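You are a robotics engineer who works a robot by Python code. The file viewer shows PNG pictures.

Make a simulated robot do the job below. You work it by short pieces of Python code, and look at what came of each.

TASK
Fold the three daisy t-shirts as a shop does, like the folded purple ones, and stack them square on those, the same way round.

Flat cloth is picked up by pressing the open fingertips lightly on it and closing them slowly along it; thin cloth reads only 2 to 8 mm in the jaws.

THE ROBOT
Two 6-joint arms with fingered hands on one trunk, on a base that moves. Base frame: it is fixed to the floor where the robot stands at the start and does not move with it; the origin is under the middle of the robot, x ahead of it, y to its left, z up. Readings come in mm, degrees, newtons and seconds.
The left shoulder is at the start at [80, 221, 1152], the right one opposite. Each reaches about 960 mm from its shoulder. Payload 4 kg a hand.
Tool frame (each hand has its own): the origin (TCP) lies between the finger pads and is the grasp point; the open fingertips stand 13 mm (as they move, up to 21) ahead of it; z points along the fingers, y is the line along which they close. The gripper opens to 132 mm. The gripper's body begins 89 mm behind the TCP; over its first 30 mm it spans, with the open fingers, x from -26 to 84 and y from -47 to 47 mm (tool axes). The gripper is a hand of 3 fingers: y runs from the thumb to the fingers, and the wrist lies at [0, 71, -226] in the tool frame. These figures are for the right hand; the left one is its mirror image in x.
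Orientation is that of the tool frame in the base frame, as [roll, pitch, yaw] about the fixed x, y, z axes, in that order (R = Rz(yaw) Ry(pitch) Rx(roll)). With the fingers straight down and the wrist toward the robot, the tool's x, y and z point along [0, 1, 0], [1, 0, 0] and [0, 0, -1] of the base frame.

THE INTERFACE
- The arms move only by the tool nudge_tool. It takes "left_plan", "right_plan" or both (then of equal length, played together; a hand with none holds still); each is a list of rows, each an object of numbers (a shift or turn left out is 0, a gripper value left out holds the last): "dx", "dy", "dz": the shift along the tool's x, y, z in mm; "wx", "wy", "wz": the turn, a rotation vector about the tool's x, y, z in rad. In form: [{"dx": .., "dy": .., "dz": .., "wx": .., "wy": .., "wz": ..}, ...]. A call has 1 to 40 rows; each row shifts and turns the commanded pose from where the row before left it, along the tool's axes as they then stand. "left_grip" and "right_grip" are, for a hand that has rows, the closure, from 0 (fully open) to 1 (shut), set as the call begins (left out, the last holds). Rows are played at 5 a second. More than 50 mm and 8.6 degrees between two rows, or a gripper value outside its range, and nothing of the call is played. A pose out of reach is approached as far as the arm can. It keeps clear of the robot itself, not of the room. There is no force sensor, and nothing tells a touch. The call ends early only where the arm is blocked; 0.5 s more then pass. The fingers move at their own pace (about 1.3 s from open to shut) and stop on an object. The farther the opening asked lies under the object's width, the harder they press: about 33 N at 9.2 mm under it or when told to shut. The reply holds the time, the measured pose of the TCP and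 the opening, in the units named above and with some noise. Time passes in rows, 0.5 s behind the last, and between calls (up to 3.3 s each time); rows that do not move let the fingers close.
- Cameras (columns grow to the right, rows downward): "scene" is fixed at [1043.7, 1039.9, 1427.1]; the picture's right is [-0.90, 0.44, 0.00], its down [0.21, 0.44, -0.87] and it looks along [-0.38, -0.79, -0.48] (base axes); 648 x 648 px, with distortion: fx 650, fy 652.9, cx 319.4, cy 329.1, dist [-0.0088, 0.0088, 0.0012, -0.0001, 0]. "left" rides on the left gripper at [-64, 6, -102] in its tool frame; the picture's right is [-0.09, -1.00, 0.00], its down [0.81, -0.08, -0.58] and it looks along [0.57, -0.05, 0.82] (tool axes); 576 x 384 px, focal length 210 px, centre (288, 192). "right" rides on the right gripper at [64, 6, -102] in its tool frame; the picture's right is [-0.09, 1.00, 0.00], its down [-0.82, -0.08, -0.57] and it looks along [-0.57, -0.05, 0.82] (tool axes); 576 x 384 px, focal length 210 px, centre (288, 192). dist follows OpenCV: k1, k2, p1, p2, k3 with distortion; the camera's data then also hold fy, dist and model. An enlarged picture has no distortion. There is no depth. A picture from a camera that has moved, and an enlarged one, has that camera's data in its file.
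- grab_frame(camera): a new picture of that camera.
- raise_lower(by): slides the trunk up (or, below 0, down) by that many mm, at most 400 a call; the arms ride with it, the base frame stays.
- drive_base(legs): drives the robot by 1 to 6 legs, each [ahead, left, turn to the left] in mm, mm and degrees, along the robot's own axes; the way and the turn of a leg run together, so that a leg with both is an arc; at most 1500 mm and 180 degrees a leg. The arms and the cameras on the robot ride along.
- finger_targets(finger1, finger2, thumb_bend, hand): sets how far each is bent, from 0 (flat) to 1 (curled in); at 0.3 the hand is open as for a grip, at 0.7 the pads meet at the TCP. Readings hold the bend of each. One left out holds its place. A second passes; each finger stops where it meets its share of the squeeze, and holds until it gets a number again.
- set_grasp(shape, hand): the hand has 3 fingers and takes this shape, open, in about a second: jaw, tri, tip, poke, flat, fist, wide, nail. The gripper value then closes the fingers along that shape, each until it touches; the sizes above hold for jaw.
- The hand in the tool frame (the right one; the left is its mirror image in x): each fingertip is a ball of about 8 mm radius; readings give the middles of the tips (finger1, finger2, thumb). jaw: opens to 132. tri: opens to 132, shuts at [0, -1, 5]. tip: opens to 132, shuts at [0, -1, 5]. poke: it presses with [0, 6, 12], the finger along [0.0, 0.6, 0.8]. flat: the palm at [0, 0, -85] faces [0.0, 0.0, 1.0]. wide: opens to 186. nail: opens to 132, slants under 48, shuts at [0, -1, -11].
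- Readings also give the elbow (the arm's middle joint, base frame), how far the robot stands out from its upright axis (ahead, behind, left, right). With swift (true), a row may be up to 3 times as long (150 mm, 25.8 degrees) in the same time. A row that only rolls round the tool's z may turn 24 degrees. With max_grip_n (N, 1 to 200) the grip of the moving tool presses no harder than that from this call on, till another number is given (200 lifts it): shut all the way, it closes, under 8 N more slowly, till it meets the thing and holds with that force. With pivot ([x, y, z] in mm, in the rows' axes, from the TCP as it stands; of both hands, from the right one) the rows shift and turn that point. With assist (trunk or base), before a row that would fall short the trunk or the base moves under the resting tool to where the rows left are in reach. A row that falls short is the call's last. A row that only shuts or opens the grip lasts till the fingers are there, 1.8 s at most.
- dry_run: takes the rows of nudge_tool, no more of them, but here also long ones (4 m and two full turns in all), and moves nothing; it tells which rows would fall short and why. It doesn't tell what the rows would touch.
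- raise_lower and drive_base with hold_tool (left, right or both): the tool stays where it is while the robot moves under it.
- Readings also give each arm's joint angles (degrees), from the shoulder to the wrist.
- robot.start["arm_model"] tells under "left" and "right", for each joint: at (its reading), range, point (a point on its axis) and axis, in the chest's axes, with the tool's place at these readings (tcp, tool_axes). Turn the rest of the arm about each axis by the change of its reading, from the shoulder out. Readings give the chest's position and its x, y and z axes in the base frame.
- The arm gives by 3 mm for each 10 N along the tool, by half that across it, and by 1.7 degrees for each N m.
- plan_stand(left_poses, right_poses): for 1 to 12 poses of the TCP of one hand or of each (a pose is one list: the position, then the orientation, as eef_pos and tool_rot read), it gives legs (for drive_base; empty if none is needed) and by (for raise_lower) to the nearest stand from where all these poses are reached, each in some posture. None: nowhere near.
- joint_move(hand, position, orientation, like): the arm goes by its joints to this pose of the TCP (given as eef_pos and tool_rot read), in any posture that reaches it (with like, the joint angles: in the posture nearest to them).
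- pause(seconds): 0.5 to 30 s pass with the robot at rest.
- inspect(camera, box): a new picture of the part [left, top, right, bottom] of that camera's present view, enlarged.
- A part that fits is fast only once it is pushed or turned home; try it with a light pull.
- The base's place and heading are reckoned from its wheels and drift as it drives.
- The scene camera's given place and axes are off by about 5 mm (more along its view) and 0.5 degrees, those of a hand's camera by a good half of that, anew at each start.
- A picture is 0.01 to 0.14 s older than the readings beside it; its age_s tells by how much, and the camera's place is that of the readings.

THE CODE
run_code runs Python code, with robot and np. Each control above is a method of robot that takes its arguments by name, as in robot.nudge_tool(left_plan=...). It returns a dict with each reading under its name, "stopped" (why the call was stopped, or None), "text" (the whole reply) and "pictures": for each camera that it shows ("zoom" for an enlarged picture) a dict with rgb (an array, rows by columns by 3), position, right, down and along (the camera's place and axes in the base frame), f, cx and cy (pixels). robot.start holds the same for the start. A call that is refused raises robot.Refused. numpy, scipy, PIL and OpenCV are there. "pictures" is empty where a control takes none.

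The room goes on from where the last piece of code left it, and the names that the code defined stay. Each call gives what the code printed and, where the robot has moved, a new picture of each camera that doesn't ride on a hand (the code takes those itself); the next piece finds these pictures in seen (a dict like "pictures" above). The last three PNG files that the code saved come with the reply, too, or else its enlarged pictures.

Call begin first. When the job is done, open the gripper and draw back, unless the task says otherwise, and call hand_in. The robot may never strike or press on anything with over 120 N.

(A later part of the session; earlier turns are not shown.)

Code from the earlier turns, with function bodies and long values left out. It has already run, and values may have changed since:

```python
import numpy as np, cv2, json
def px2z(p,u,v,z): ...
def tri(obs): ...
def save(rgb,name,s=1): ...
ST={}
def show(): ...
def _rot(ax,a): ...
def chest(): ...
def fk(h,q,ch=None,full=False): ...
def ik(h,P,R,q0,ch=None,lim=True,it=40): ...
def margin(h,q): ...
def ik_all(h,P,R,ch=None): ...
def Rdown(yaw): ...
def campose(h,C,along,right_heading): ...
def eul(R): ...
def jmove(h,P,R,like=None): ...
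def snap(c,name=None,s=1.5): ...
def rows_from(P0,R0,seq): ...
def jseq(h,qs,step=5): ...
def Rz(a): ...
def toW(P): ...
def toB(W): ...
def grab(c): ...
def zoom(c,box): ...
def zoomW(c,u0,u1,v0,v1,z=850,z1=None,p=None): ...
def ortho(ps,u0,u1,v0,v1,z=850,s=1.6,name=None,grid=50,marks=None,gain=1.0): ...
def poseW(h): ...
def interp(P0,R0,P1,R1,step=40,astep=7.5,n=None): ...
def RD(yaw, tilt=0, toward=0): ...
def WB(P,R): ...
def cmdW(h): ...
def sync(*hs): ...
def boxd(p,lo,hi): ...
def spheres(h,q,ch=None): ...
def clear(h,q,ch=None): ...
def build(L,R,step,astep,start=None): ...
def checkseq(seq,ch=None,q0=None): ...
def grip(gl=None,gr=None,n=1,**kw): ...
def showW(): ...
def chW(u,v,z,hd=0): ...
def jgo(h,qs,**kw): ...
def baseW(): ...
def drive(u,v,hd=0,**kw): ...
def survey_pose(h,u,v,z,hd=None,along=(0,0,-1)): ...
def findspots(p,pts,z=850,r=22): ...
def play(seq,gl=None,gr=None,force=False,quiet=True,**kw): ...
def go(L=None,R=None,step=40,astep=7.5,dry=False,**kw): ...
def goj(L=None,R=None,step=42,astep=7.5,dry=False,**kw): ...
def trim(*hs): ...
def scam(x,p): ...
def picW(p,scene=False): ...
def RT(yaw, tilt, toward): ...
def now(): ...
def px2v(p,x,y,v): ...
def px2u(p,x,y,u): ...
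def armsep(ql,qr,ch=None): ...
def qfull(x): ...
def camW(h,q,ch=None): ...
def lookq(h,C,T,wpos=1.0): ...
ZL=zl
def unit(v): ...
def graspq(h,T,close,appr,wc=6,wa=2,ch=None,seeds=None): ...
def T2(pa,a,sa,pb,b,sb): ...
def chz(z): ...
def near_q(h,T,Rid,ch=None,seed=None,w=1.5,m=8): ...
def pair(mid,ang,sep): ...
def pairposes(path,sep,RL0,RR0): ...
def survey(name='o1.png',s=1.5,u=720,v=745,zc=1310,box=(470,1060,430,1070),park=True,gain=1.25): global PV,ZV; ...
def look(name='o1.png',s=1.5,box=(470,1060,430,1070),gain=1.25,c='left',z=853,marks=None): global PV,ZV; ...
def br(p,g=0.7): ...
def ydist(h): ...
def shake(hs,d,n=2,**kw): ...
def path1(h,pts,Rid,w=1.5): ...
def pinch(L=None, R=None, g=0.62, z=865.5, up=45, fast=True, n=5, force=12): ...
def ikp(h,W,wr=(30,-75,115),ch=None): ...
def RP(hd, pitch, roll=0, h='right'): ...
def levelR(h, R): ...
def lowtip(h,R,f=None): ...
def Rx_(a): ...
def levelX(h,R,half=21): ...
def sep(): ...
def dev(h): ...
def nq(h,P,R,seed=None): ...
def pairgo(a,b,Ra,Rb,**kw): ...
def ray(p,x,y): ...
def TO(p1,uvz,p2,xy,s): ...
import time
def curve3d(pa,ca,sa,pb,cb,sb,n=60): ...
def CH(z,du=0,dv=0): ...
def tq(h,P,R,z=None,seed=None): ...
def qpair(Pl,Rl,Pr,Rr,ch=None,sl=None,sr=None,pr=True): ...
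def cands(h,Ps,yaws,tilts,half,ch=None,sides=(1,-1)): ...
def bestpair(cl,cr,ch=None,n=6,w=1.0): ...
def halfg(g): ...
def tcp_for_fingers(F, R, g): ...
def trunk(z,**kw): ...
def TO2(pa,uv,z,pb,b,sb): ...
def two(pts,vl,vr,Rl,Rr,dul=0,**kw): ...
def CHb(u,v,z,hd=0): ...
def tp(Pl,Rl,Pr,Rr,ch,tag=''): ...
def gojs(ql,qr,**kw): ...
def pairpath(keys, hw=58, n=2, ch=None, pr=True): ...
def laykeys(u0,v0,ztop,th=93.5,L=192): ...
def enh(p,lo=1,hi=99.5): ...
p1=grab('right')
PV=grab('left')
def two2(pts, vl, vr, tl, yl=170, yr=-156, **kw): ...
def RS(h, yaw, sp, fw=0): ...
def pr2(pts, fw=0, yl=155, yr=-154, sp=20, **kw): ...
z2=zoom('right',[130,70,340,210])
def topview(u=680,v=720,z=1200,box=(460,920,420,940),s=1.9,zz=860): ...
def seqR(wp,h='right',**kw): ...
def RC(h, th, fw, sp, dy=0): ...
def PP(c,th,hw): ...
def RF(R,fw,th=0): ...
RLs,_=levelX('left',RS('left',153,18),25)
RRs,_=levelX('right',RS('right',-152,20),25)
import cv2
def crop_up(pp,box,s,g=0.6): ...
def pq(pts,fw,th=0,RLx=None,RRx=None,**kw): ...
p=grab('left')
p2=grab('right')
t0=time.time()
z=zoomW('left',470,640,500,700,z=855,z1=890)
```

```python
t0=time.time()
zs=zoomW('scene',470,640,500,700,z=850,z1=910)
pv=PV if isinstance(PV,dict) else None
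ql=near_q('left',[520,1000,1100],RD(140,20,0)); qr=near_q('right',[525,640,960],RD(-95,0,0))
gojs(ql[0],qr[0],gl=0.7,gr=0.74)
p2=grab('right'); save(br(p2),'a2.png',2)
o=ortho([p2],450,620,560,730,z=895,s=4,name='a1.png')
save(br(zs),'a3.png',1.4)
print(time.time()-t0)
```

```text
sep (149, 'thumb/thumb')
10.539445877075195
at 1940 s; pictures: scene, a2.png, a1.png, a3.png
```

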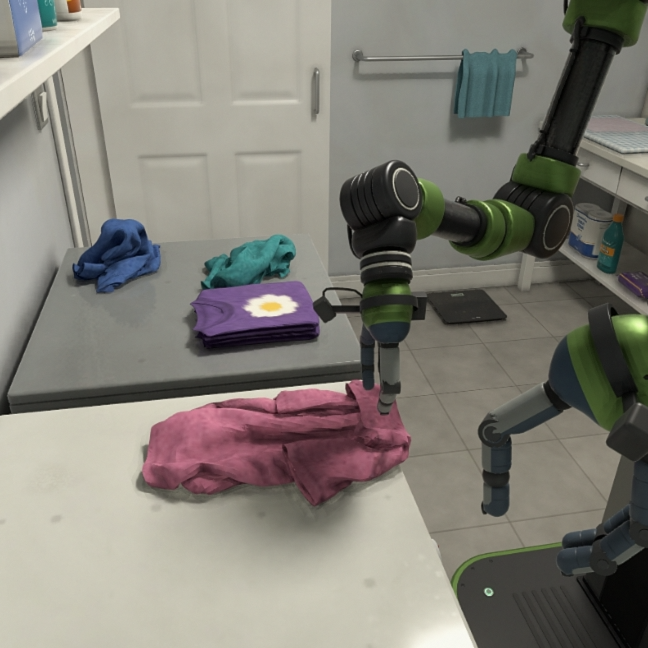

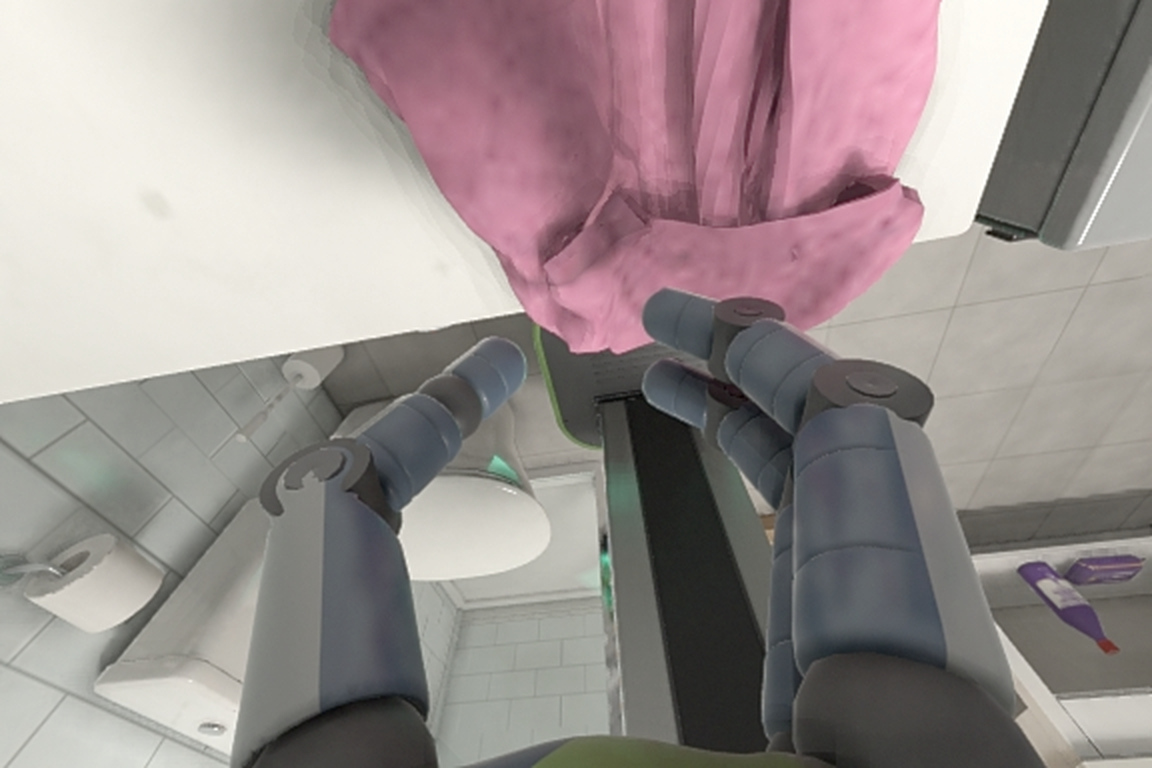

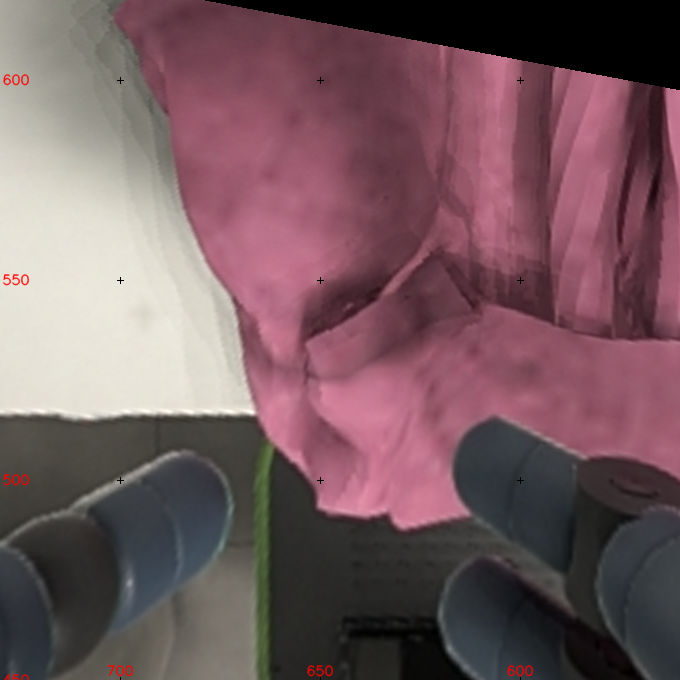

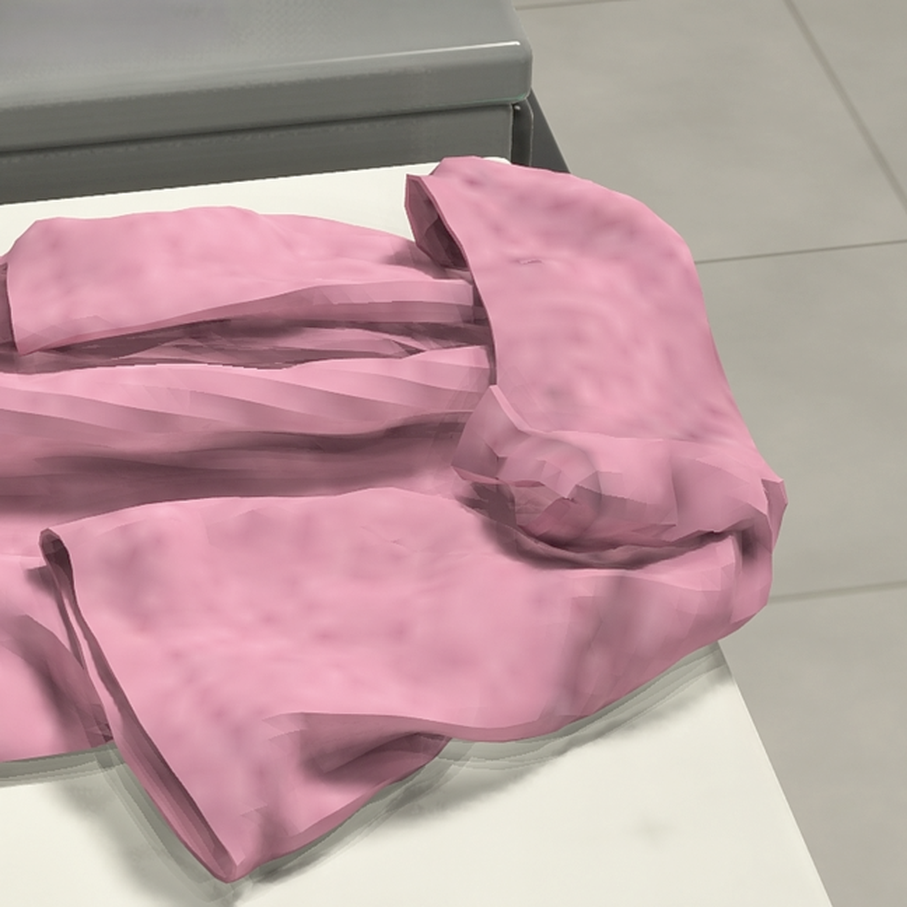

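```python
t0=time.time()
print(tri([(p2,548/2,265/2),(zs,570/1.4,497/1.4)]),tri([(p2,619/2,193/2),(zs,453/1.4,468/1.4)]))
pinch(R=(531,638,RD(-95,0,0),889),g=0.74,up=35,force=20)
seqR([([570,650,1000],RD(-105,10,10))])
print(ydist('right'))
z=zoomW('scene',470,800,520,780,z=850,z1=1000); save(br(z),'a3.png')
print(time.time()-t0)
```

```text
(array([532.2, 652.1, 892.9]), [1.4, 1.4]) (array([551.1, 619.3, 878.5]), [1.3, 1.3])
right [529.6 637.6 887.2] [15.6 17.8] 0.0
True {'right': {'n': 3, 'err': 0.0, 'margin': (35, 2), 'clear': (110, 'fing/tops'), 'q': [-30, 15, 0, 103, 25, -80, 136]}}
[11.8 14.4]
57.59583854675293
at 1946 s; pictures: scene, a3.png
```

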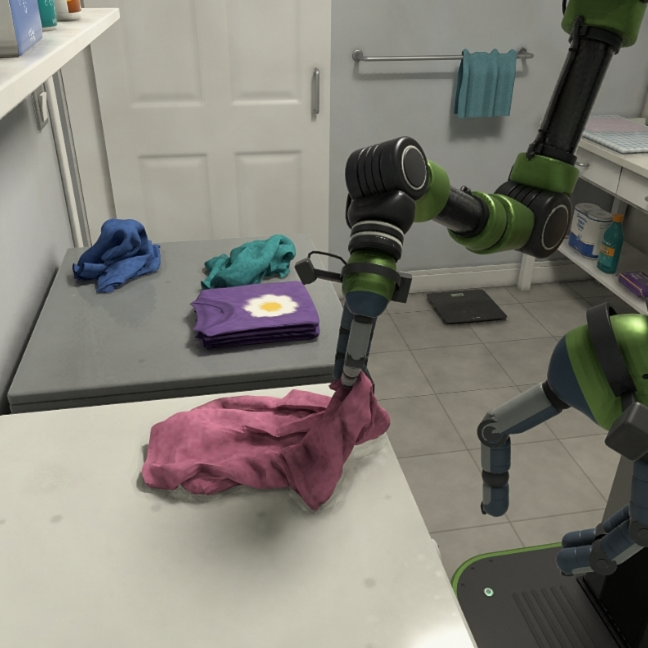

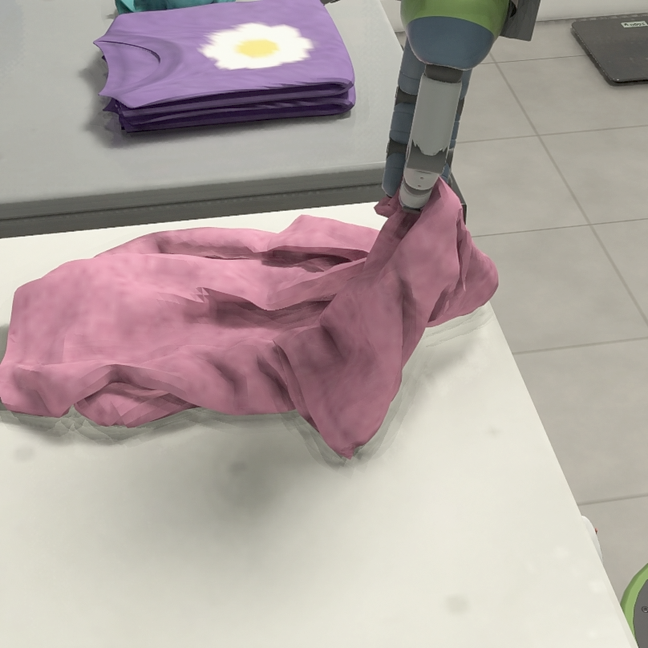

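```python
t0=time.time()
def hangR():
    trunk(1560)
    wp=[([680,700,1220],RD(-120,25,50)),([670,790,1320],RD(-135,40,60)),([660,850,1330],RD(-140,48,65))]
    Rp=[(P,near_q('right',P,Rr_)[1]) for P,Rr_ in wp]
    ql=near_q('left',[480,1060,1200],RD(140,20,0))
    L=[([480,1060,1200],ql[1])]*3
    if go(L=L,R=Rp,dry=True): go(L=L,R=Rp)
hangR()
print(ydist('right'))
z=zoomW('scene',560,760,750,900,z=870,z1=1330); save(br(z),'a3.png',1.4)
p2=grab('right'); save(br(p2),'a2.png',2)
print(time.time()-t0)
```

```text
True {'left': {'n': 10, 'err': 0.0, 'margin': (8, 3), 'clear': (288, 'thumb/shelf'), 'q': [54, 11, 0, 120, 60, -107, 113]}, 'right': {'n': 10, 'err': 0.0, 'margin': (7, 8), 'clear': (96, 'cam/shelf'), 'q': [-35, 32, 0, 91, 38, -38, 164]}}
[11.8 13. ]
92.53525567054749
at 1955 s; pictures: scene, a3.png, a2.png
```

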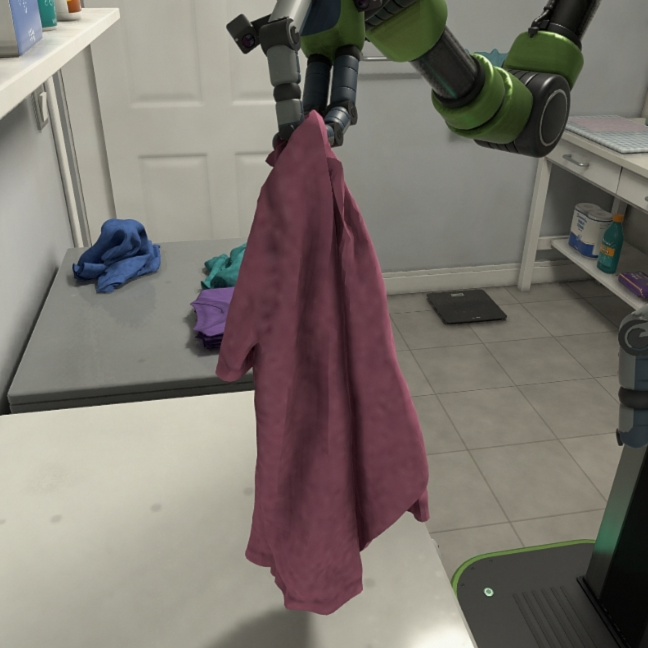

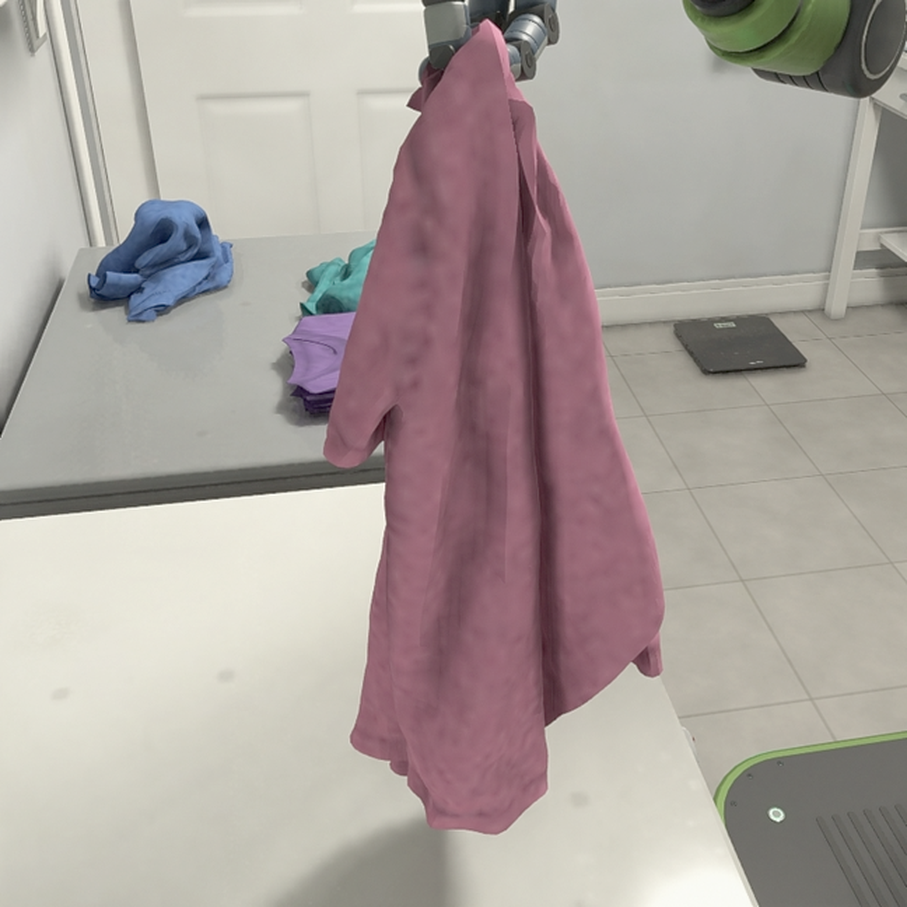

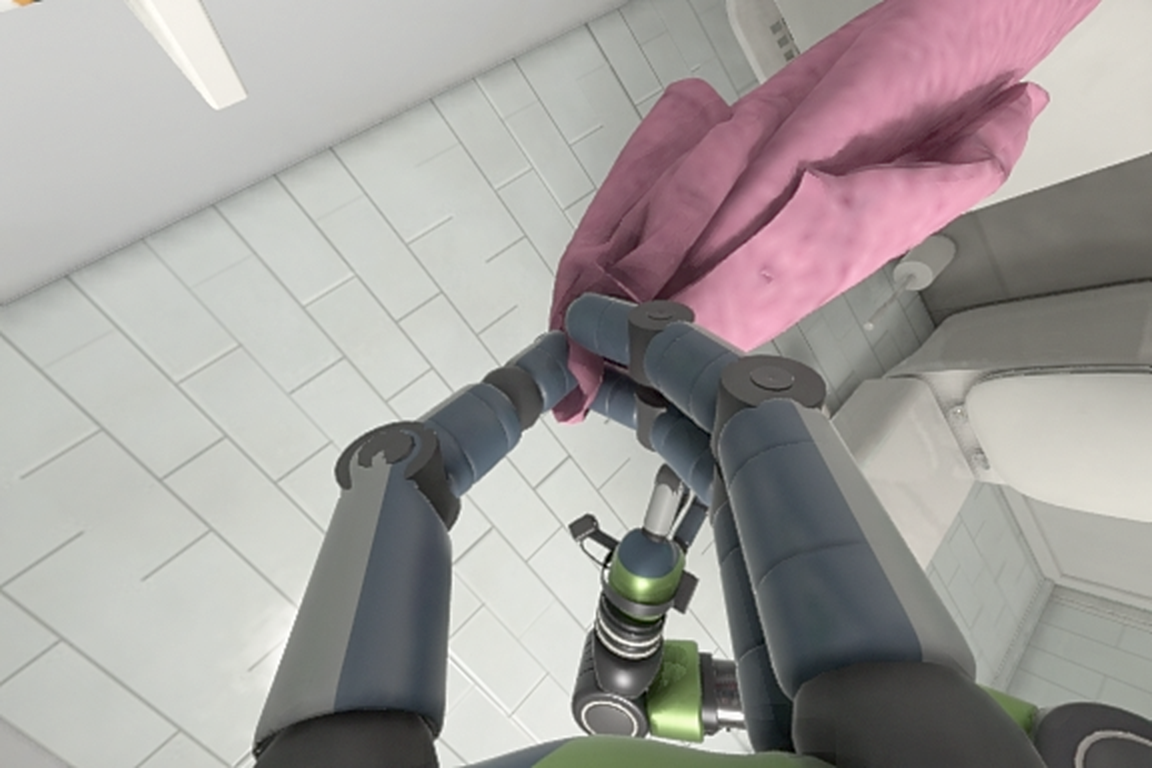

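```python
t0=time.time()
seqR([([680,850,1325],RD(-95,45,65))])
z=zoomW('scene',560,760,750,900,z=870,z1=1330); save(br(z),'a3.png',1.4)
print(time.time()-t0)
```

```text
True {'right': {'n': 5, 'err': 0.0, 'margin': (19, 0), 'clear': (90, 'cam/shelf'), 'q': [-32, 40, 0, 81, 57, -58, 119]}}
31.778764724731445
at 1959 s; pictures: scene, a3.png
```

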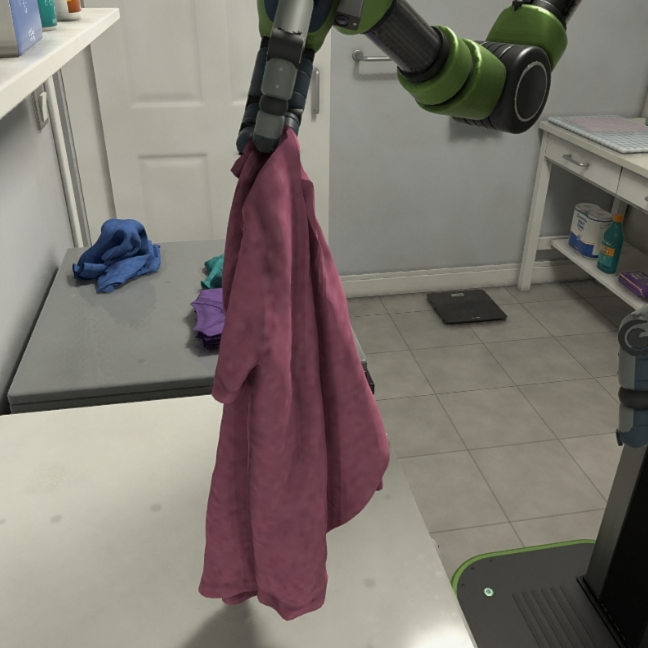

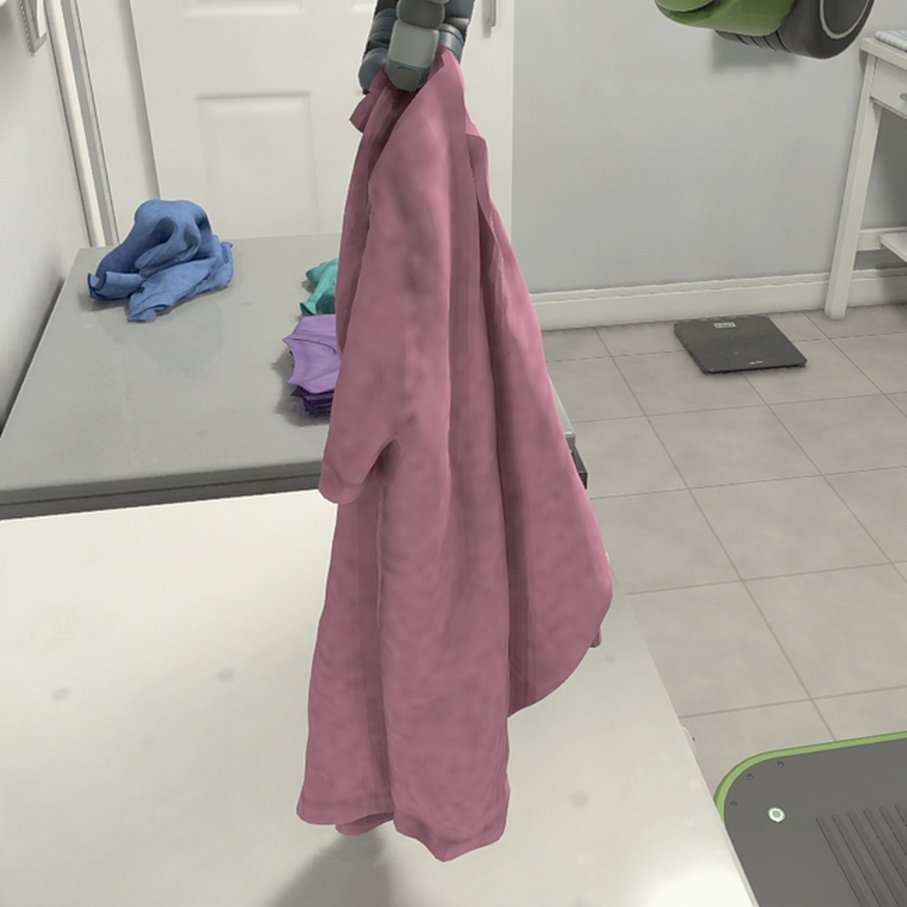

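```python
import inspect as _i
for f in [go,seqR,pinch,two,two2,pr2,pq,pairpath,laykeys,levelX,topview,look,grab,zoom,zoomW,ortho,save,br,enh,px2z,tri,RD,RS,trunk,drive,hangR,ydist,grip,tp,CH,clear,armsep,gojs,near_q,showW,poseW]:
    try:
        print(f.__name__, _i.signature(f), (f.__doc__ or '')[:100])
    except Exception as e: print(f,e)
showW()
p=grab('scene'); save(p['rgb'],'s.png') if False else None
```

```text
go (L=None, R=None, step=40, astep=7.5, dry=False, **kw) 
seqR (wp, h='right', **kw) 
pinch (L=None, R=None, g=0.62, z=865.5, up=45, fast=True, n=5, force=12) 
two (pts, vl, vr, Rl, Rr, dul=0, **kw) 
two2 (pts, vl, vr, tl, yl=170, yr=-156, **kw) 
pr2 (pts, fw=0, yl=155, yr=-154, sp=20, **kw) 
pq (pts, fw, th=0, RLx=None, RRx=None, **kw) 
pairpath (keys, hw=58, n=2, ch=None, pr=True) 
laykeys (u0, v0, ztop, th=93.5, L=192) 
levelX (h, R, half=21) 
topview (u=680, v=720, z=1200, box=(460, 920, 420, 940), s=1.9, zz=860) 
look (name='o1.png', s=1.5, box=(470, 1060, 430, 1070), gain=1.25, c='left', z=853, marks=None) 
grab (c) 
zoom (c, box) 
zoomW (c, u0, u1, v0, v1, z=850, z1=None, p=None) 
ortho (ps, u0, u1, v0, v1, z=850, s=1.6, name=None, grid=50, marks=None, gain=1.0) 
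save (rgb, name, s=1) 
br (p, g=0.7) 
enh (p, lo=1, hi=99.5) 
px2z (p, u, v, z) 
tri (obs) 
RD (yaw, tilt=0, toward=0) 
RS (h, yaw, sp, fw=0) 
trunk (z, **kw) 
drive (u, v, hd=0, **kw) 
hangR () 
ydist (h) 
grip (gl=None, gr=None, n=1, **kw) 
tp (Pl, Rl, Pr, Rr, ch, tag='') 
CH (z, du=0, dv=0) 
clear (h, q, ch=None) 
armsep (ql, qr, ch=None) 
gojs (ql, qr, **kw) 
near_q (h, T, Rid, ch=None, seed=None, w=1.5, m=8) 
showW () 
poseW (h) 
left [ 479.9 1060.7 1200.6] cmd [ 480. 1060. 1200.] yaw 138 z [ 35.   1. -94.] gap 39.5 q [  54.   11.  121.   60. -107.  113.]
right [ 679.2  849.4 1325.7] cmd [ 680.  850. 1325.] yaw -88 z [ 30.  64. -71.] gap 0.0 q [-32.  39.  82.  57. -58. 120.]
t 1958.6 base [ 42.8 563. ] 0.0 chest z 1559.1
at 1959 s; pictures: none, as the robot has not moved
```

```python
p=grab('scene'); save(p,'s.png',1.5) if False else None
try:
    save(p['rgb'],'s.png',1.5)
except Exception as e:
    print(e); save(p,'s.png',1.5)
```

```text
at 1959 s; pictures: s.png
```

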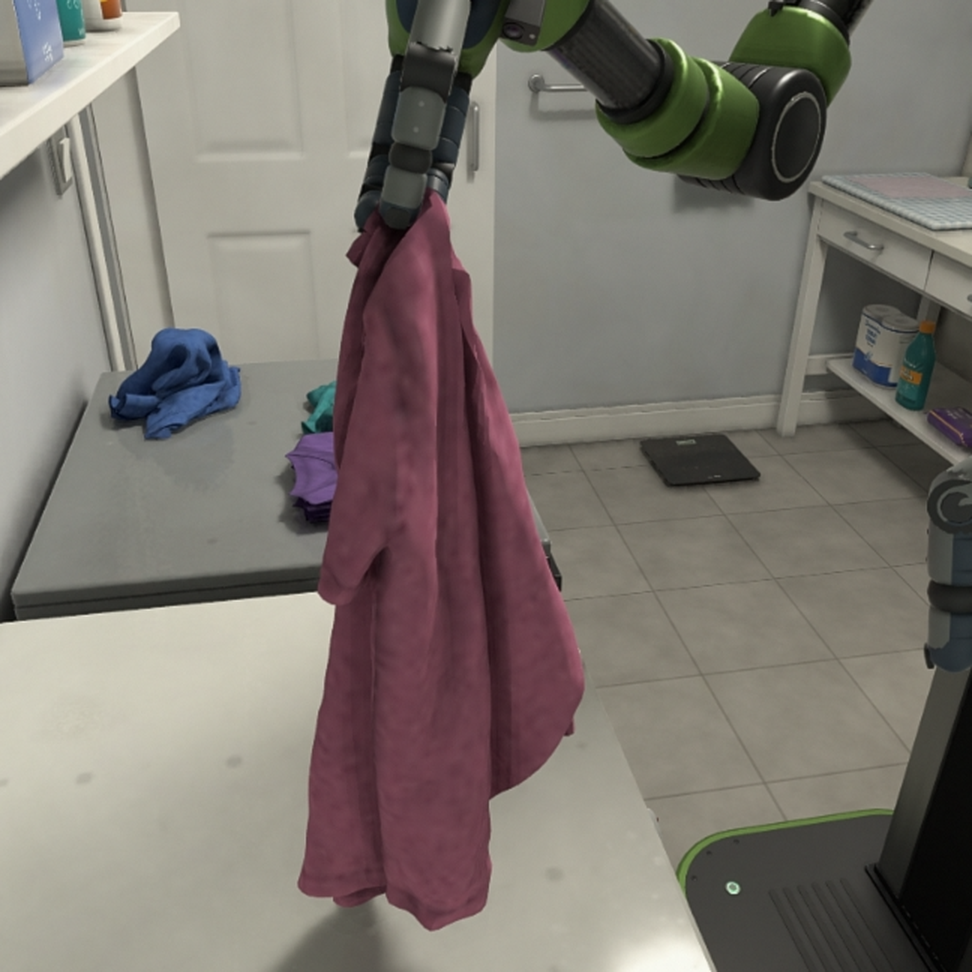

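```python
t0=time.time()
ok=seqR([([665,860,1275],RD(-105,40,65)),([675,760,1170],RD(-115,30,70)),([685,640,1060],RD(-120,25,70)),([690,545,985],RD(-125,22,70))])
print(ok)
trunk(1480,hold_tool='right')
ok=seqR([([690,485,930],RD(-125,22,70))])
showW();print(time.time()-t0, ydist('right'))
```

```text
True {'right': {'n': 15, 'err': 0.0, 'margin': (36, 5), 'clear': (95, 'cam/shelf'), 'q': [-8, 20, 0, 68, 56, -55, 115]}}
True
True {'right': {'n': 3, 'err': 0.0, 'margin': (47, 0), 'clear': (95, 'fing/tops'), 'q': [-1, 19, 0, 73, 56, -64, 115]}}
left [ 480.4 1060.3 1120.6] cmd [ 480.6 1060.5 1121.1] yaw 138 z [ 35.   1. -94.] gap 39.5 q [  55.   11.  120.   60. -107.  112.]
right [690.2 485.1 929.8] cmd [690. 485. 930.] yaw -126 z [ 13.  35. -93.] gap 0.0 q [ -1.  18.  74.  56. -64. 115.]
t 1966.6 base [ 42.8 562.9] 0.0 chest z 1480.1
117.33932900428772 [11.8 13. ]
at 1967 s; pictures: scene
```

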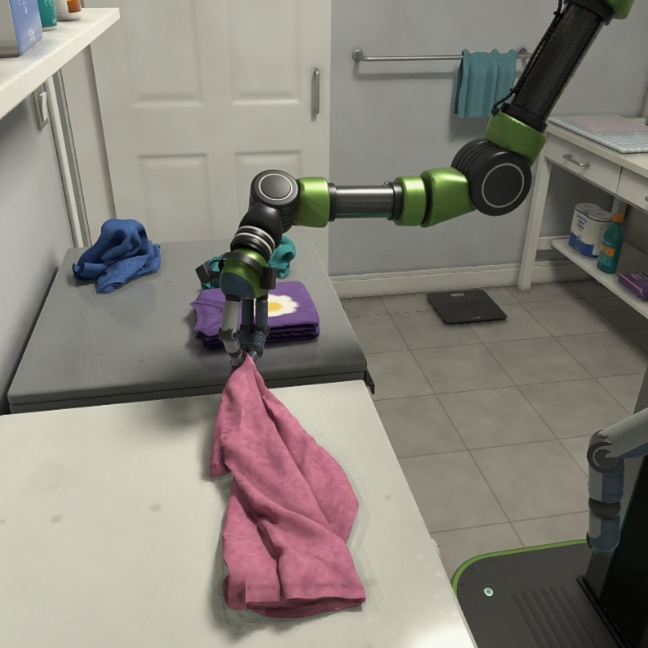

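```python
z1=zoom('scene',[200,440,380,620])
save(enh(z1['rgb']) if False else z1['rgb'],'z.png')
try: save(enh(z1),'z.png')
except Exception as e: print(e)
```

```text
at 1967 s; pictures: z.png
```

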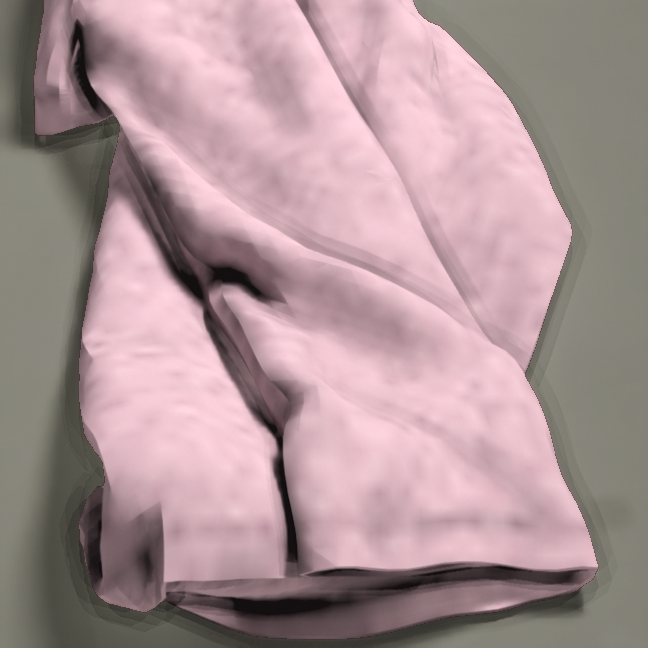

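```python
t0=time.time()
ql=near_q('left',[660,900,1040],RD(150,20,0))
print(ql[2:],np.round(ql[0]))
go(L=([660,900,1040],ql[1]),gl=0.3)
pl=grab('left')
save(br(pl,0.8),'l.png',2)
zl=zoomW('left',590,760,740,920,z=865)
save(enh(zl),'z2.png')
print(time.time()-t0)
```

```text
(np.float64(1.2297360199558729e-05), np.float64(0.15525543247004828)) [ 21.  10.   0. 105.  38. -70. 128.]
28.60099148750305
at 1969 s; pictures: scene, l.png, z2.png
```

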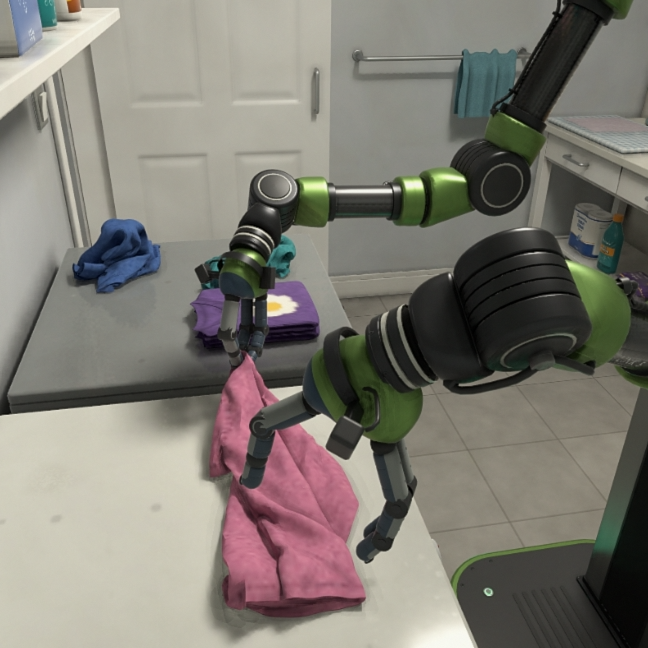

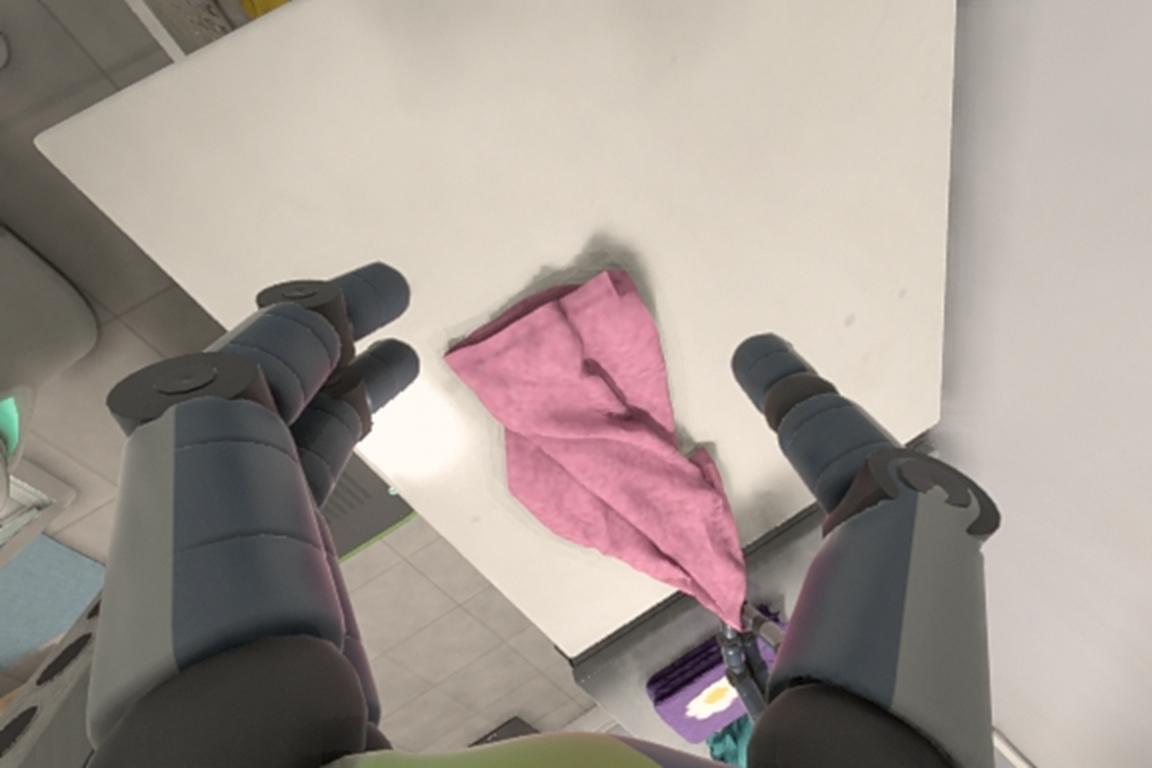

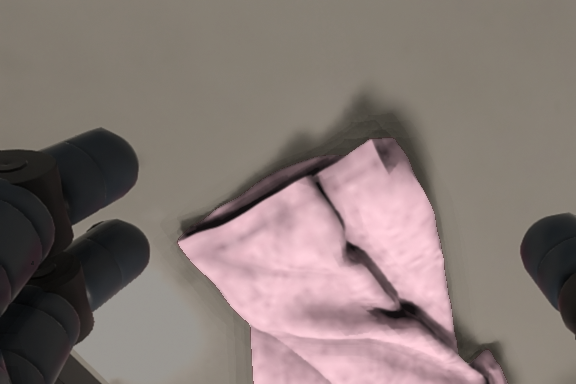

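```python
for a,b in [((292,574),(314,177)),((282,440),(346,240)),((597,570),(178,241)),((163,582),(373,141)),((215,285),(405,305))]:
    print(tri([(z1,*a),(zl,*b)]))
print(px2z(z1,292,574,875),px2z(z1,287,500,875))
```

```text
(array([680.2, 861.9, 881.3]), [1.9, 1.9])
(array([678.2, 823.5, 890.9]), [2.4, 2.4])
(array([594.8, 863.2, 863.8]), [2.7, 2.7])
(array([715.3, 867.3, 893.4]), [2.2, 2.2])
(array([691.1, 769.6, 901. ]), [2.3, 2.3])
[678.1 858.1 875. ] [676.3 833.1 875. ]
at 1969 s; pictures: none, as the robot has not moved
```

```python
t0=time.time()
pinch(L=(679,838,RD(176),884),g=0.74,up=45,force=20)
go(L=([679,835,930],RD(176)),step=25)
print(ydist('left'),ST['left_finger_gap'])
z1=zoom('scene',[180,420,400,640]);save(enh(z1),'z.png')
print(time.time()-t0)
```

```text
left [677.5 837.9 883.5] [15.9 14.9] 0.0
[11.8 10.8] 0.0
88.85714745521545
at 1976 s; pictures: scene, z.png
```

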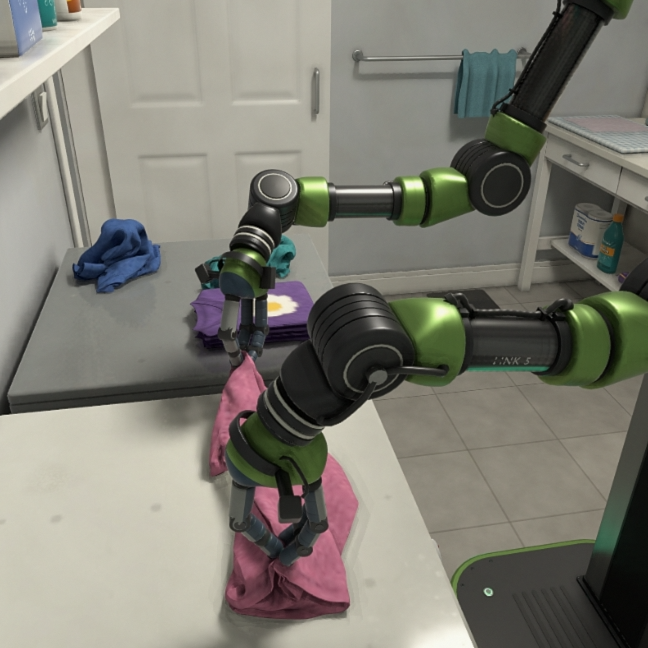

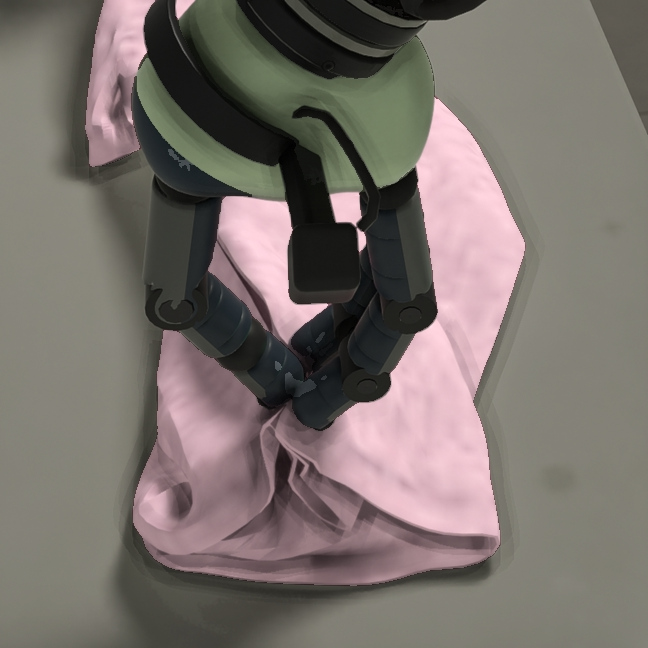

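```python
t0=time.time()
L=[([690,838,1020],RD(172,5,0)),([700,845,1150],RD(170,10,0)),([700,850,1270],RD(170,15,0))]
R=[([692,492,990],RD(-135,18,50)),([698,500,1105],RD(-143,15,25)),([700,505,1220],RD(-148,15,0))]
if go(L=L,R=R,dry=True): go(L=L,R=R)
print(ydist('left'),ydist('right'));showW()
print(time.time()-t0)
```

```text
True {'left': {'n': 11, 'err': 0.0, 'margin': (4, 10), 'clear': (81, 'thumb/shelf'), 'q': [10, 35, 0, 113, 15, -95, 168]}, 'right': {'n': 11, 'err': 0.0, 'margin': (8, 10), 'clear': (93, 'thumb/shelf'), 'q': [-15, 32, 0, 109, 8, -88, 164]}}
[11.8 10.8] [11.8 13. ]
left [ 699.6  849.1 1270.3] cmd [ 700.  850. 1270.] yaw 170 z [ 26.   0. -97.] gap 0.0 q [ 10.  35. 114.  14. -96. 168.]
right [ 699.6  503.9 1219.8] cmd [ 700.  505. 1220.] yaw -147 z [ 26.   0. -96.] gap 0.0 q [-15.  32. 110.   8. -88. 164.]
t 1979.4 base [ 42.8 563. ] 0.0 chest z 1480.0
37.37323999404907
at 1980 s; pictures: scene
```

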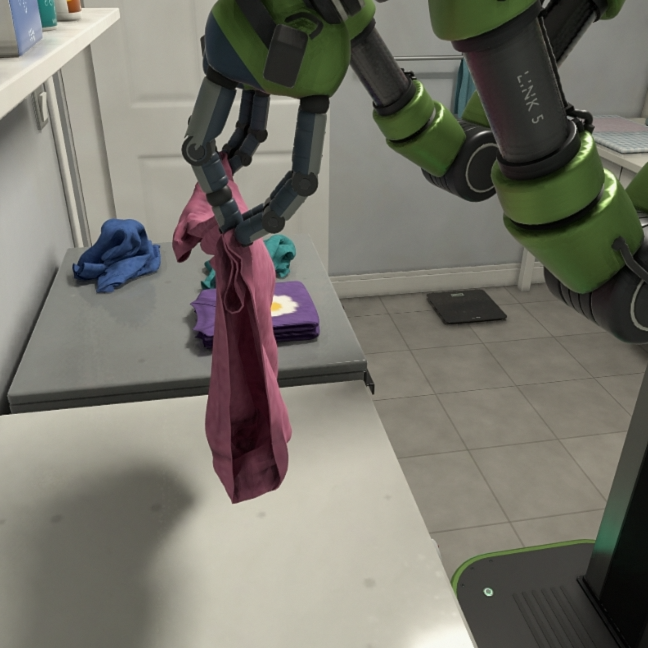

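```python
pl=grab('left');pr_=grab('right')
save(br(pl,0.7),'l.png',2);save(br(pr_,0.7),'r.png',2)
z1=zoom('scene',[120,130,360,520]);save(enh(z1),'z.png')
```

```text
at 1980 s; pictures: l.png, r.png, z.png
```

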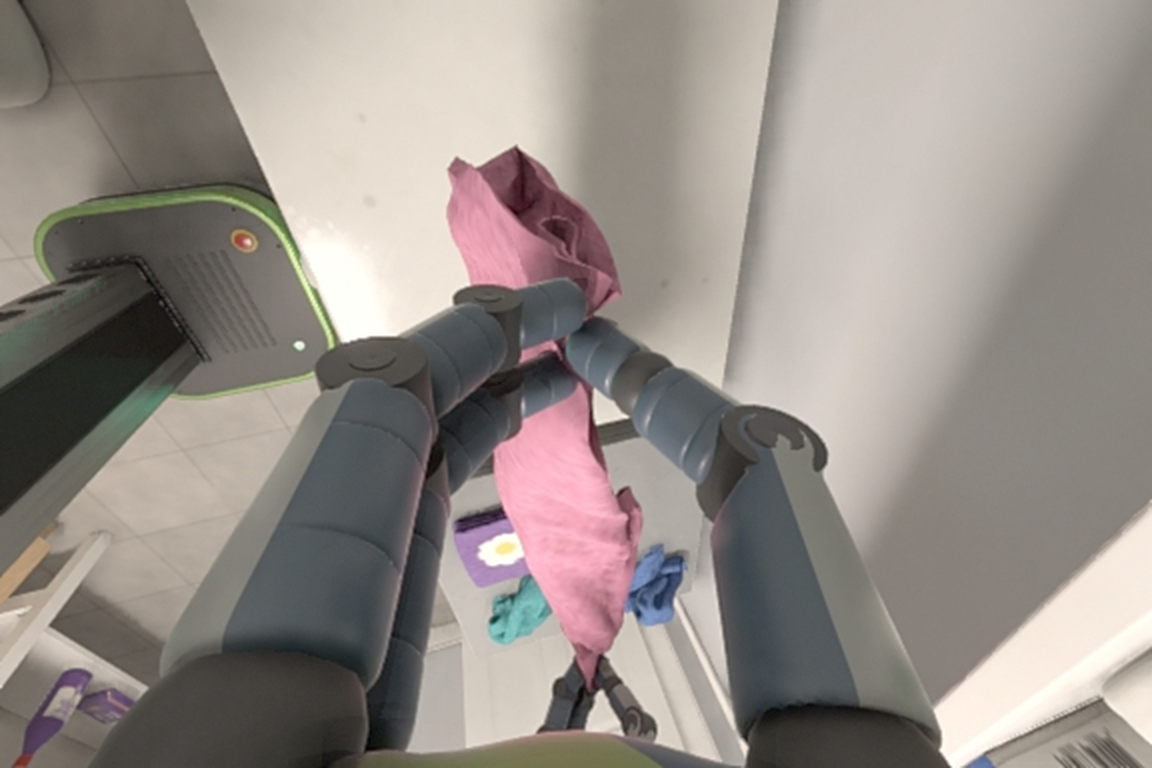

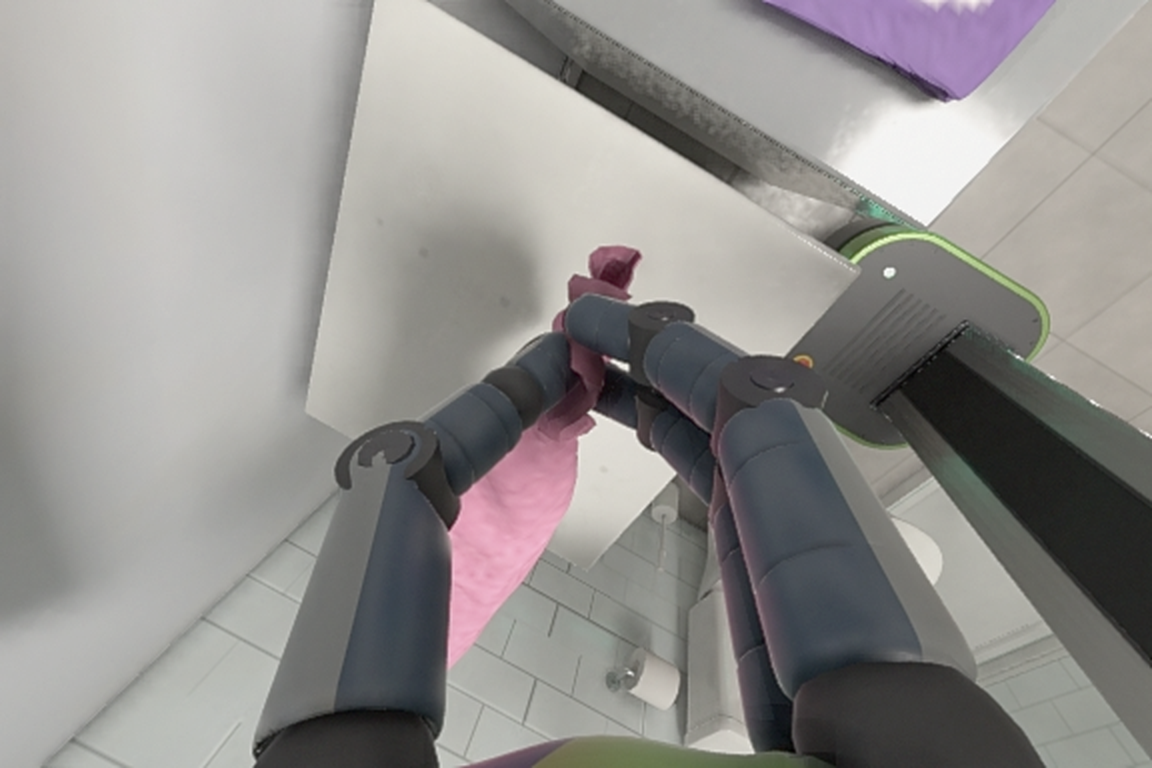

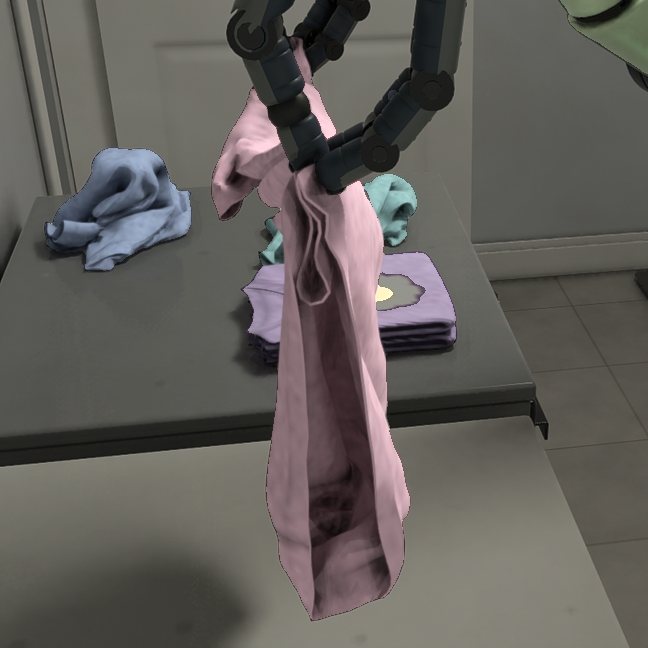

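```python
t0=time.time()
pts=[(760,1210,760,1245),(800,1195,800,1225),(797,1150,797,1178),(750,1110,750,1135),(690,1060,690,1080),(630,1015,630,1030),(575,965,575,975),(540,920,535,925),(525,892,512,890)]
tl=[18,22,22,20,16,12,8,4,0]
print(two2(pts,850,505,tl,yr=-148,dry=True))
print(time.time()-t0)
```

```text
True {'left': {'n': 19, 'err': 0.0, 'margin': (5, 0), 'clear': (8, 'thumb/shelf'), 'q': [14, -8, 0, 106, 17, -62, 153]}, 'right': {'n': 19, 'err': 0.0, 'margin': (6, 15), 'clear': (17, 'cam/shelf'), 'q': [-20, -3, 0, 101, 9, -60, 166]}}
True
0.08600378036499023
at 1980 s; pictures: none, as the robot has not moved
```

```python
t0=time.time()
pts=[(750,1210,745,1240),(785,1198,780,1215),(795,1160,795,1180),(785,1130,785,1150),(745,1095,745,1115),(685,1050,685,1068),(625,1008,625,1022),(572,962,570,972),(540,920,533,925),(528,892,515,890)]
tl=[18,24,24,22,20,16,12,8,4,0]
if two2(pts,850,505,tl,yr=-148,dry=True):
    two2(pts,850,505,tl,yr=-148)
showW()
print(time.time()-t0)
```

```text
True {'left': {'n': 17, 'err': 0.0, 'margin': (5, 0), 'clear': (28, 'thumb/shelf'), 'q': [14, -8, 0, 106, 17, -62, 153]}, 'right': {'n': 17, 'err': 0.0, 'margin': (6, 14), 'clear': (34, 'cam/shelf'), 'q': [-20, -2, 0, 101, 9, -60, 166]}}
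left [514.2 849.7 889.9] cmd [515. 850. 890.] yaw 170 z [  -1.    0. -100.] gap 0.0 q [ 14.  -8. 106.  17. -62. 153.]
right [529.3 504.8 891.8] cmd [528. 505. 892.] yaw -148 z [  -0.    0. -100.] gap 0.0 q [-20.  -2. 101.   9. -60. 166.]
t 1984.4 base [ 42.8 562.9] 0.0 chest z 1481.1
59.85873985290527
at 1984 s; pictures: scene
```

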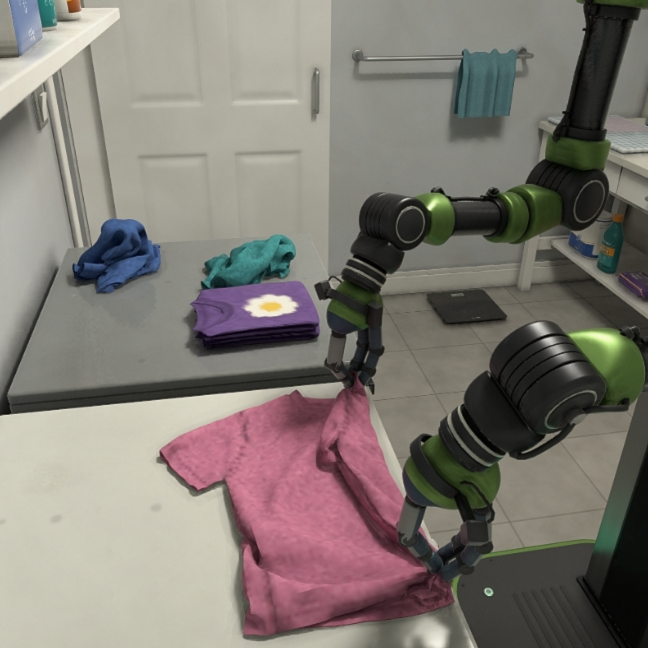

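```python
t0=time.time()
grip(gl=0.72,gr=0.72,n=3)
two2([(528,960,515,960),(540,1020,530,1020)],850,505,[0,5],yr=-148)
topview()
z1=zoom('scene',[220,350,400,470]);save(enh(z1),'z.png')
print(time.time()-t0)
```

```text
sep (229, 'hand/hand')
39.10012364387512
at 1990 s; pictures: scene, o1.png, z.png
```

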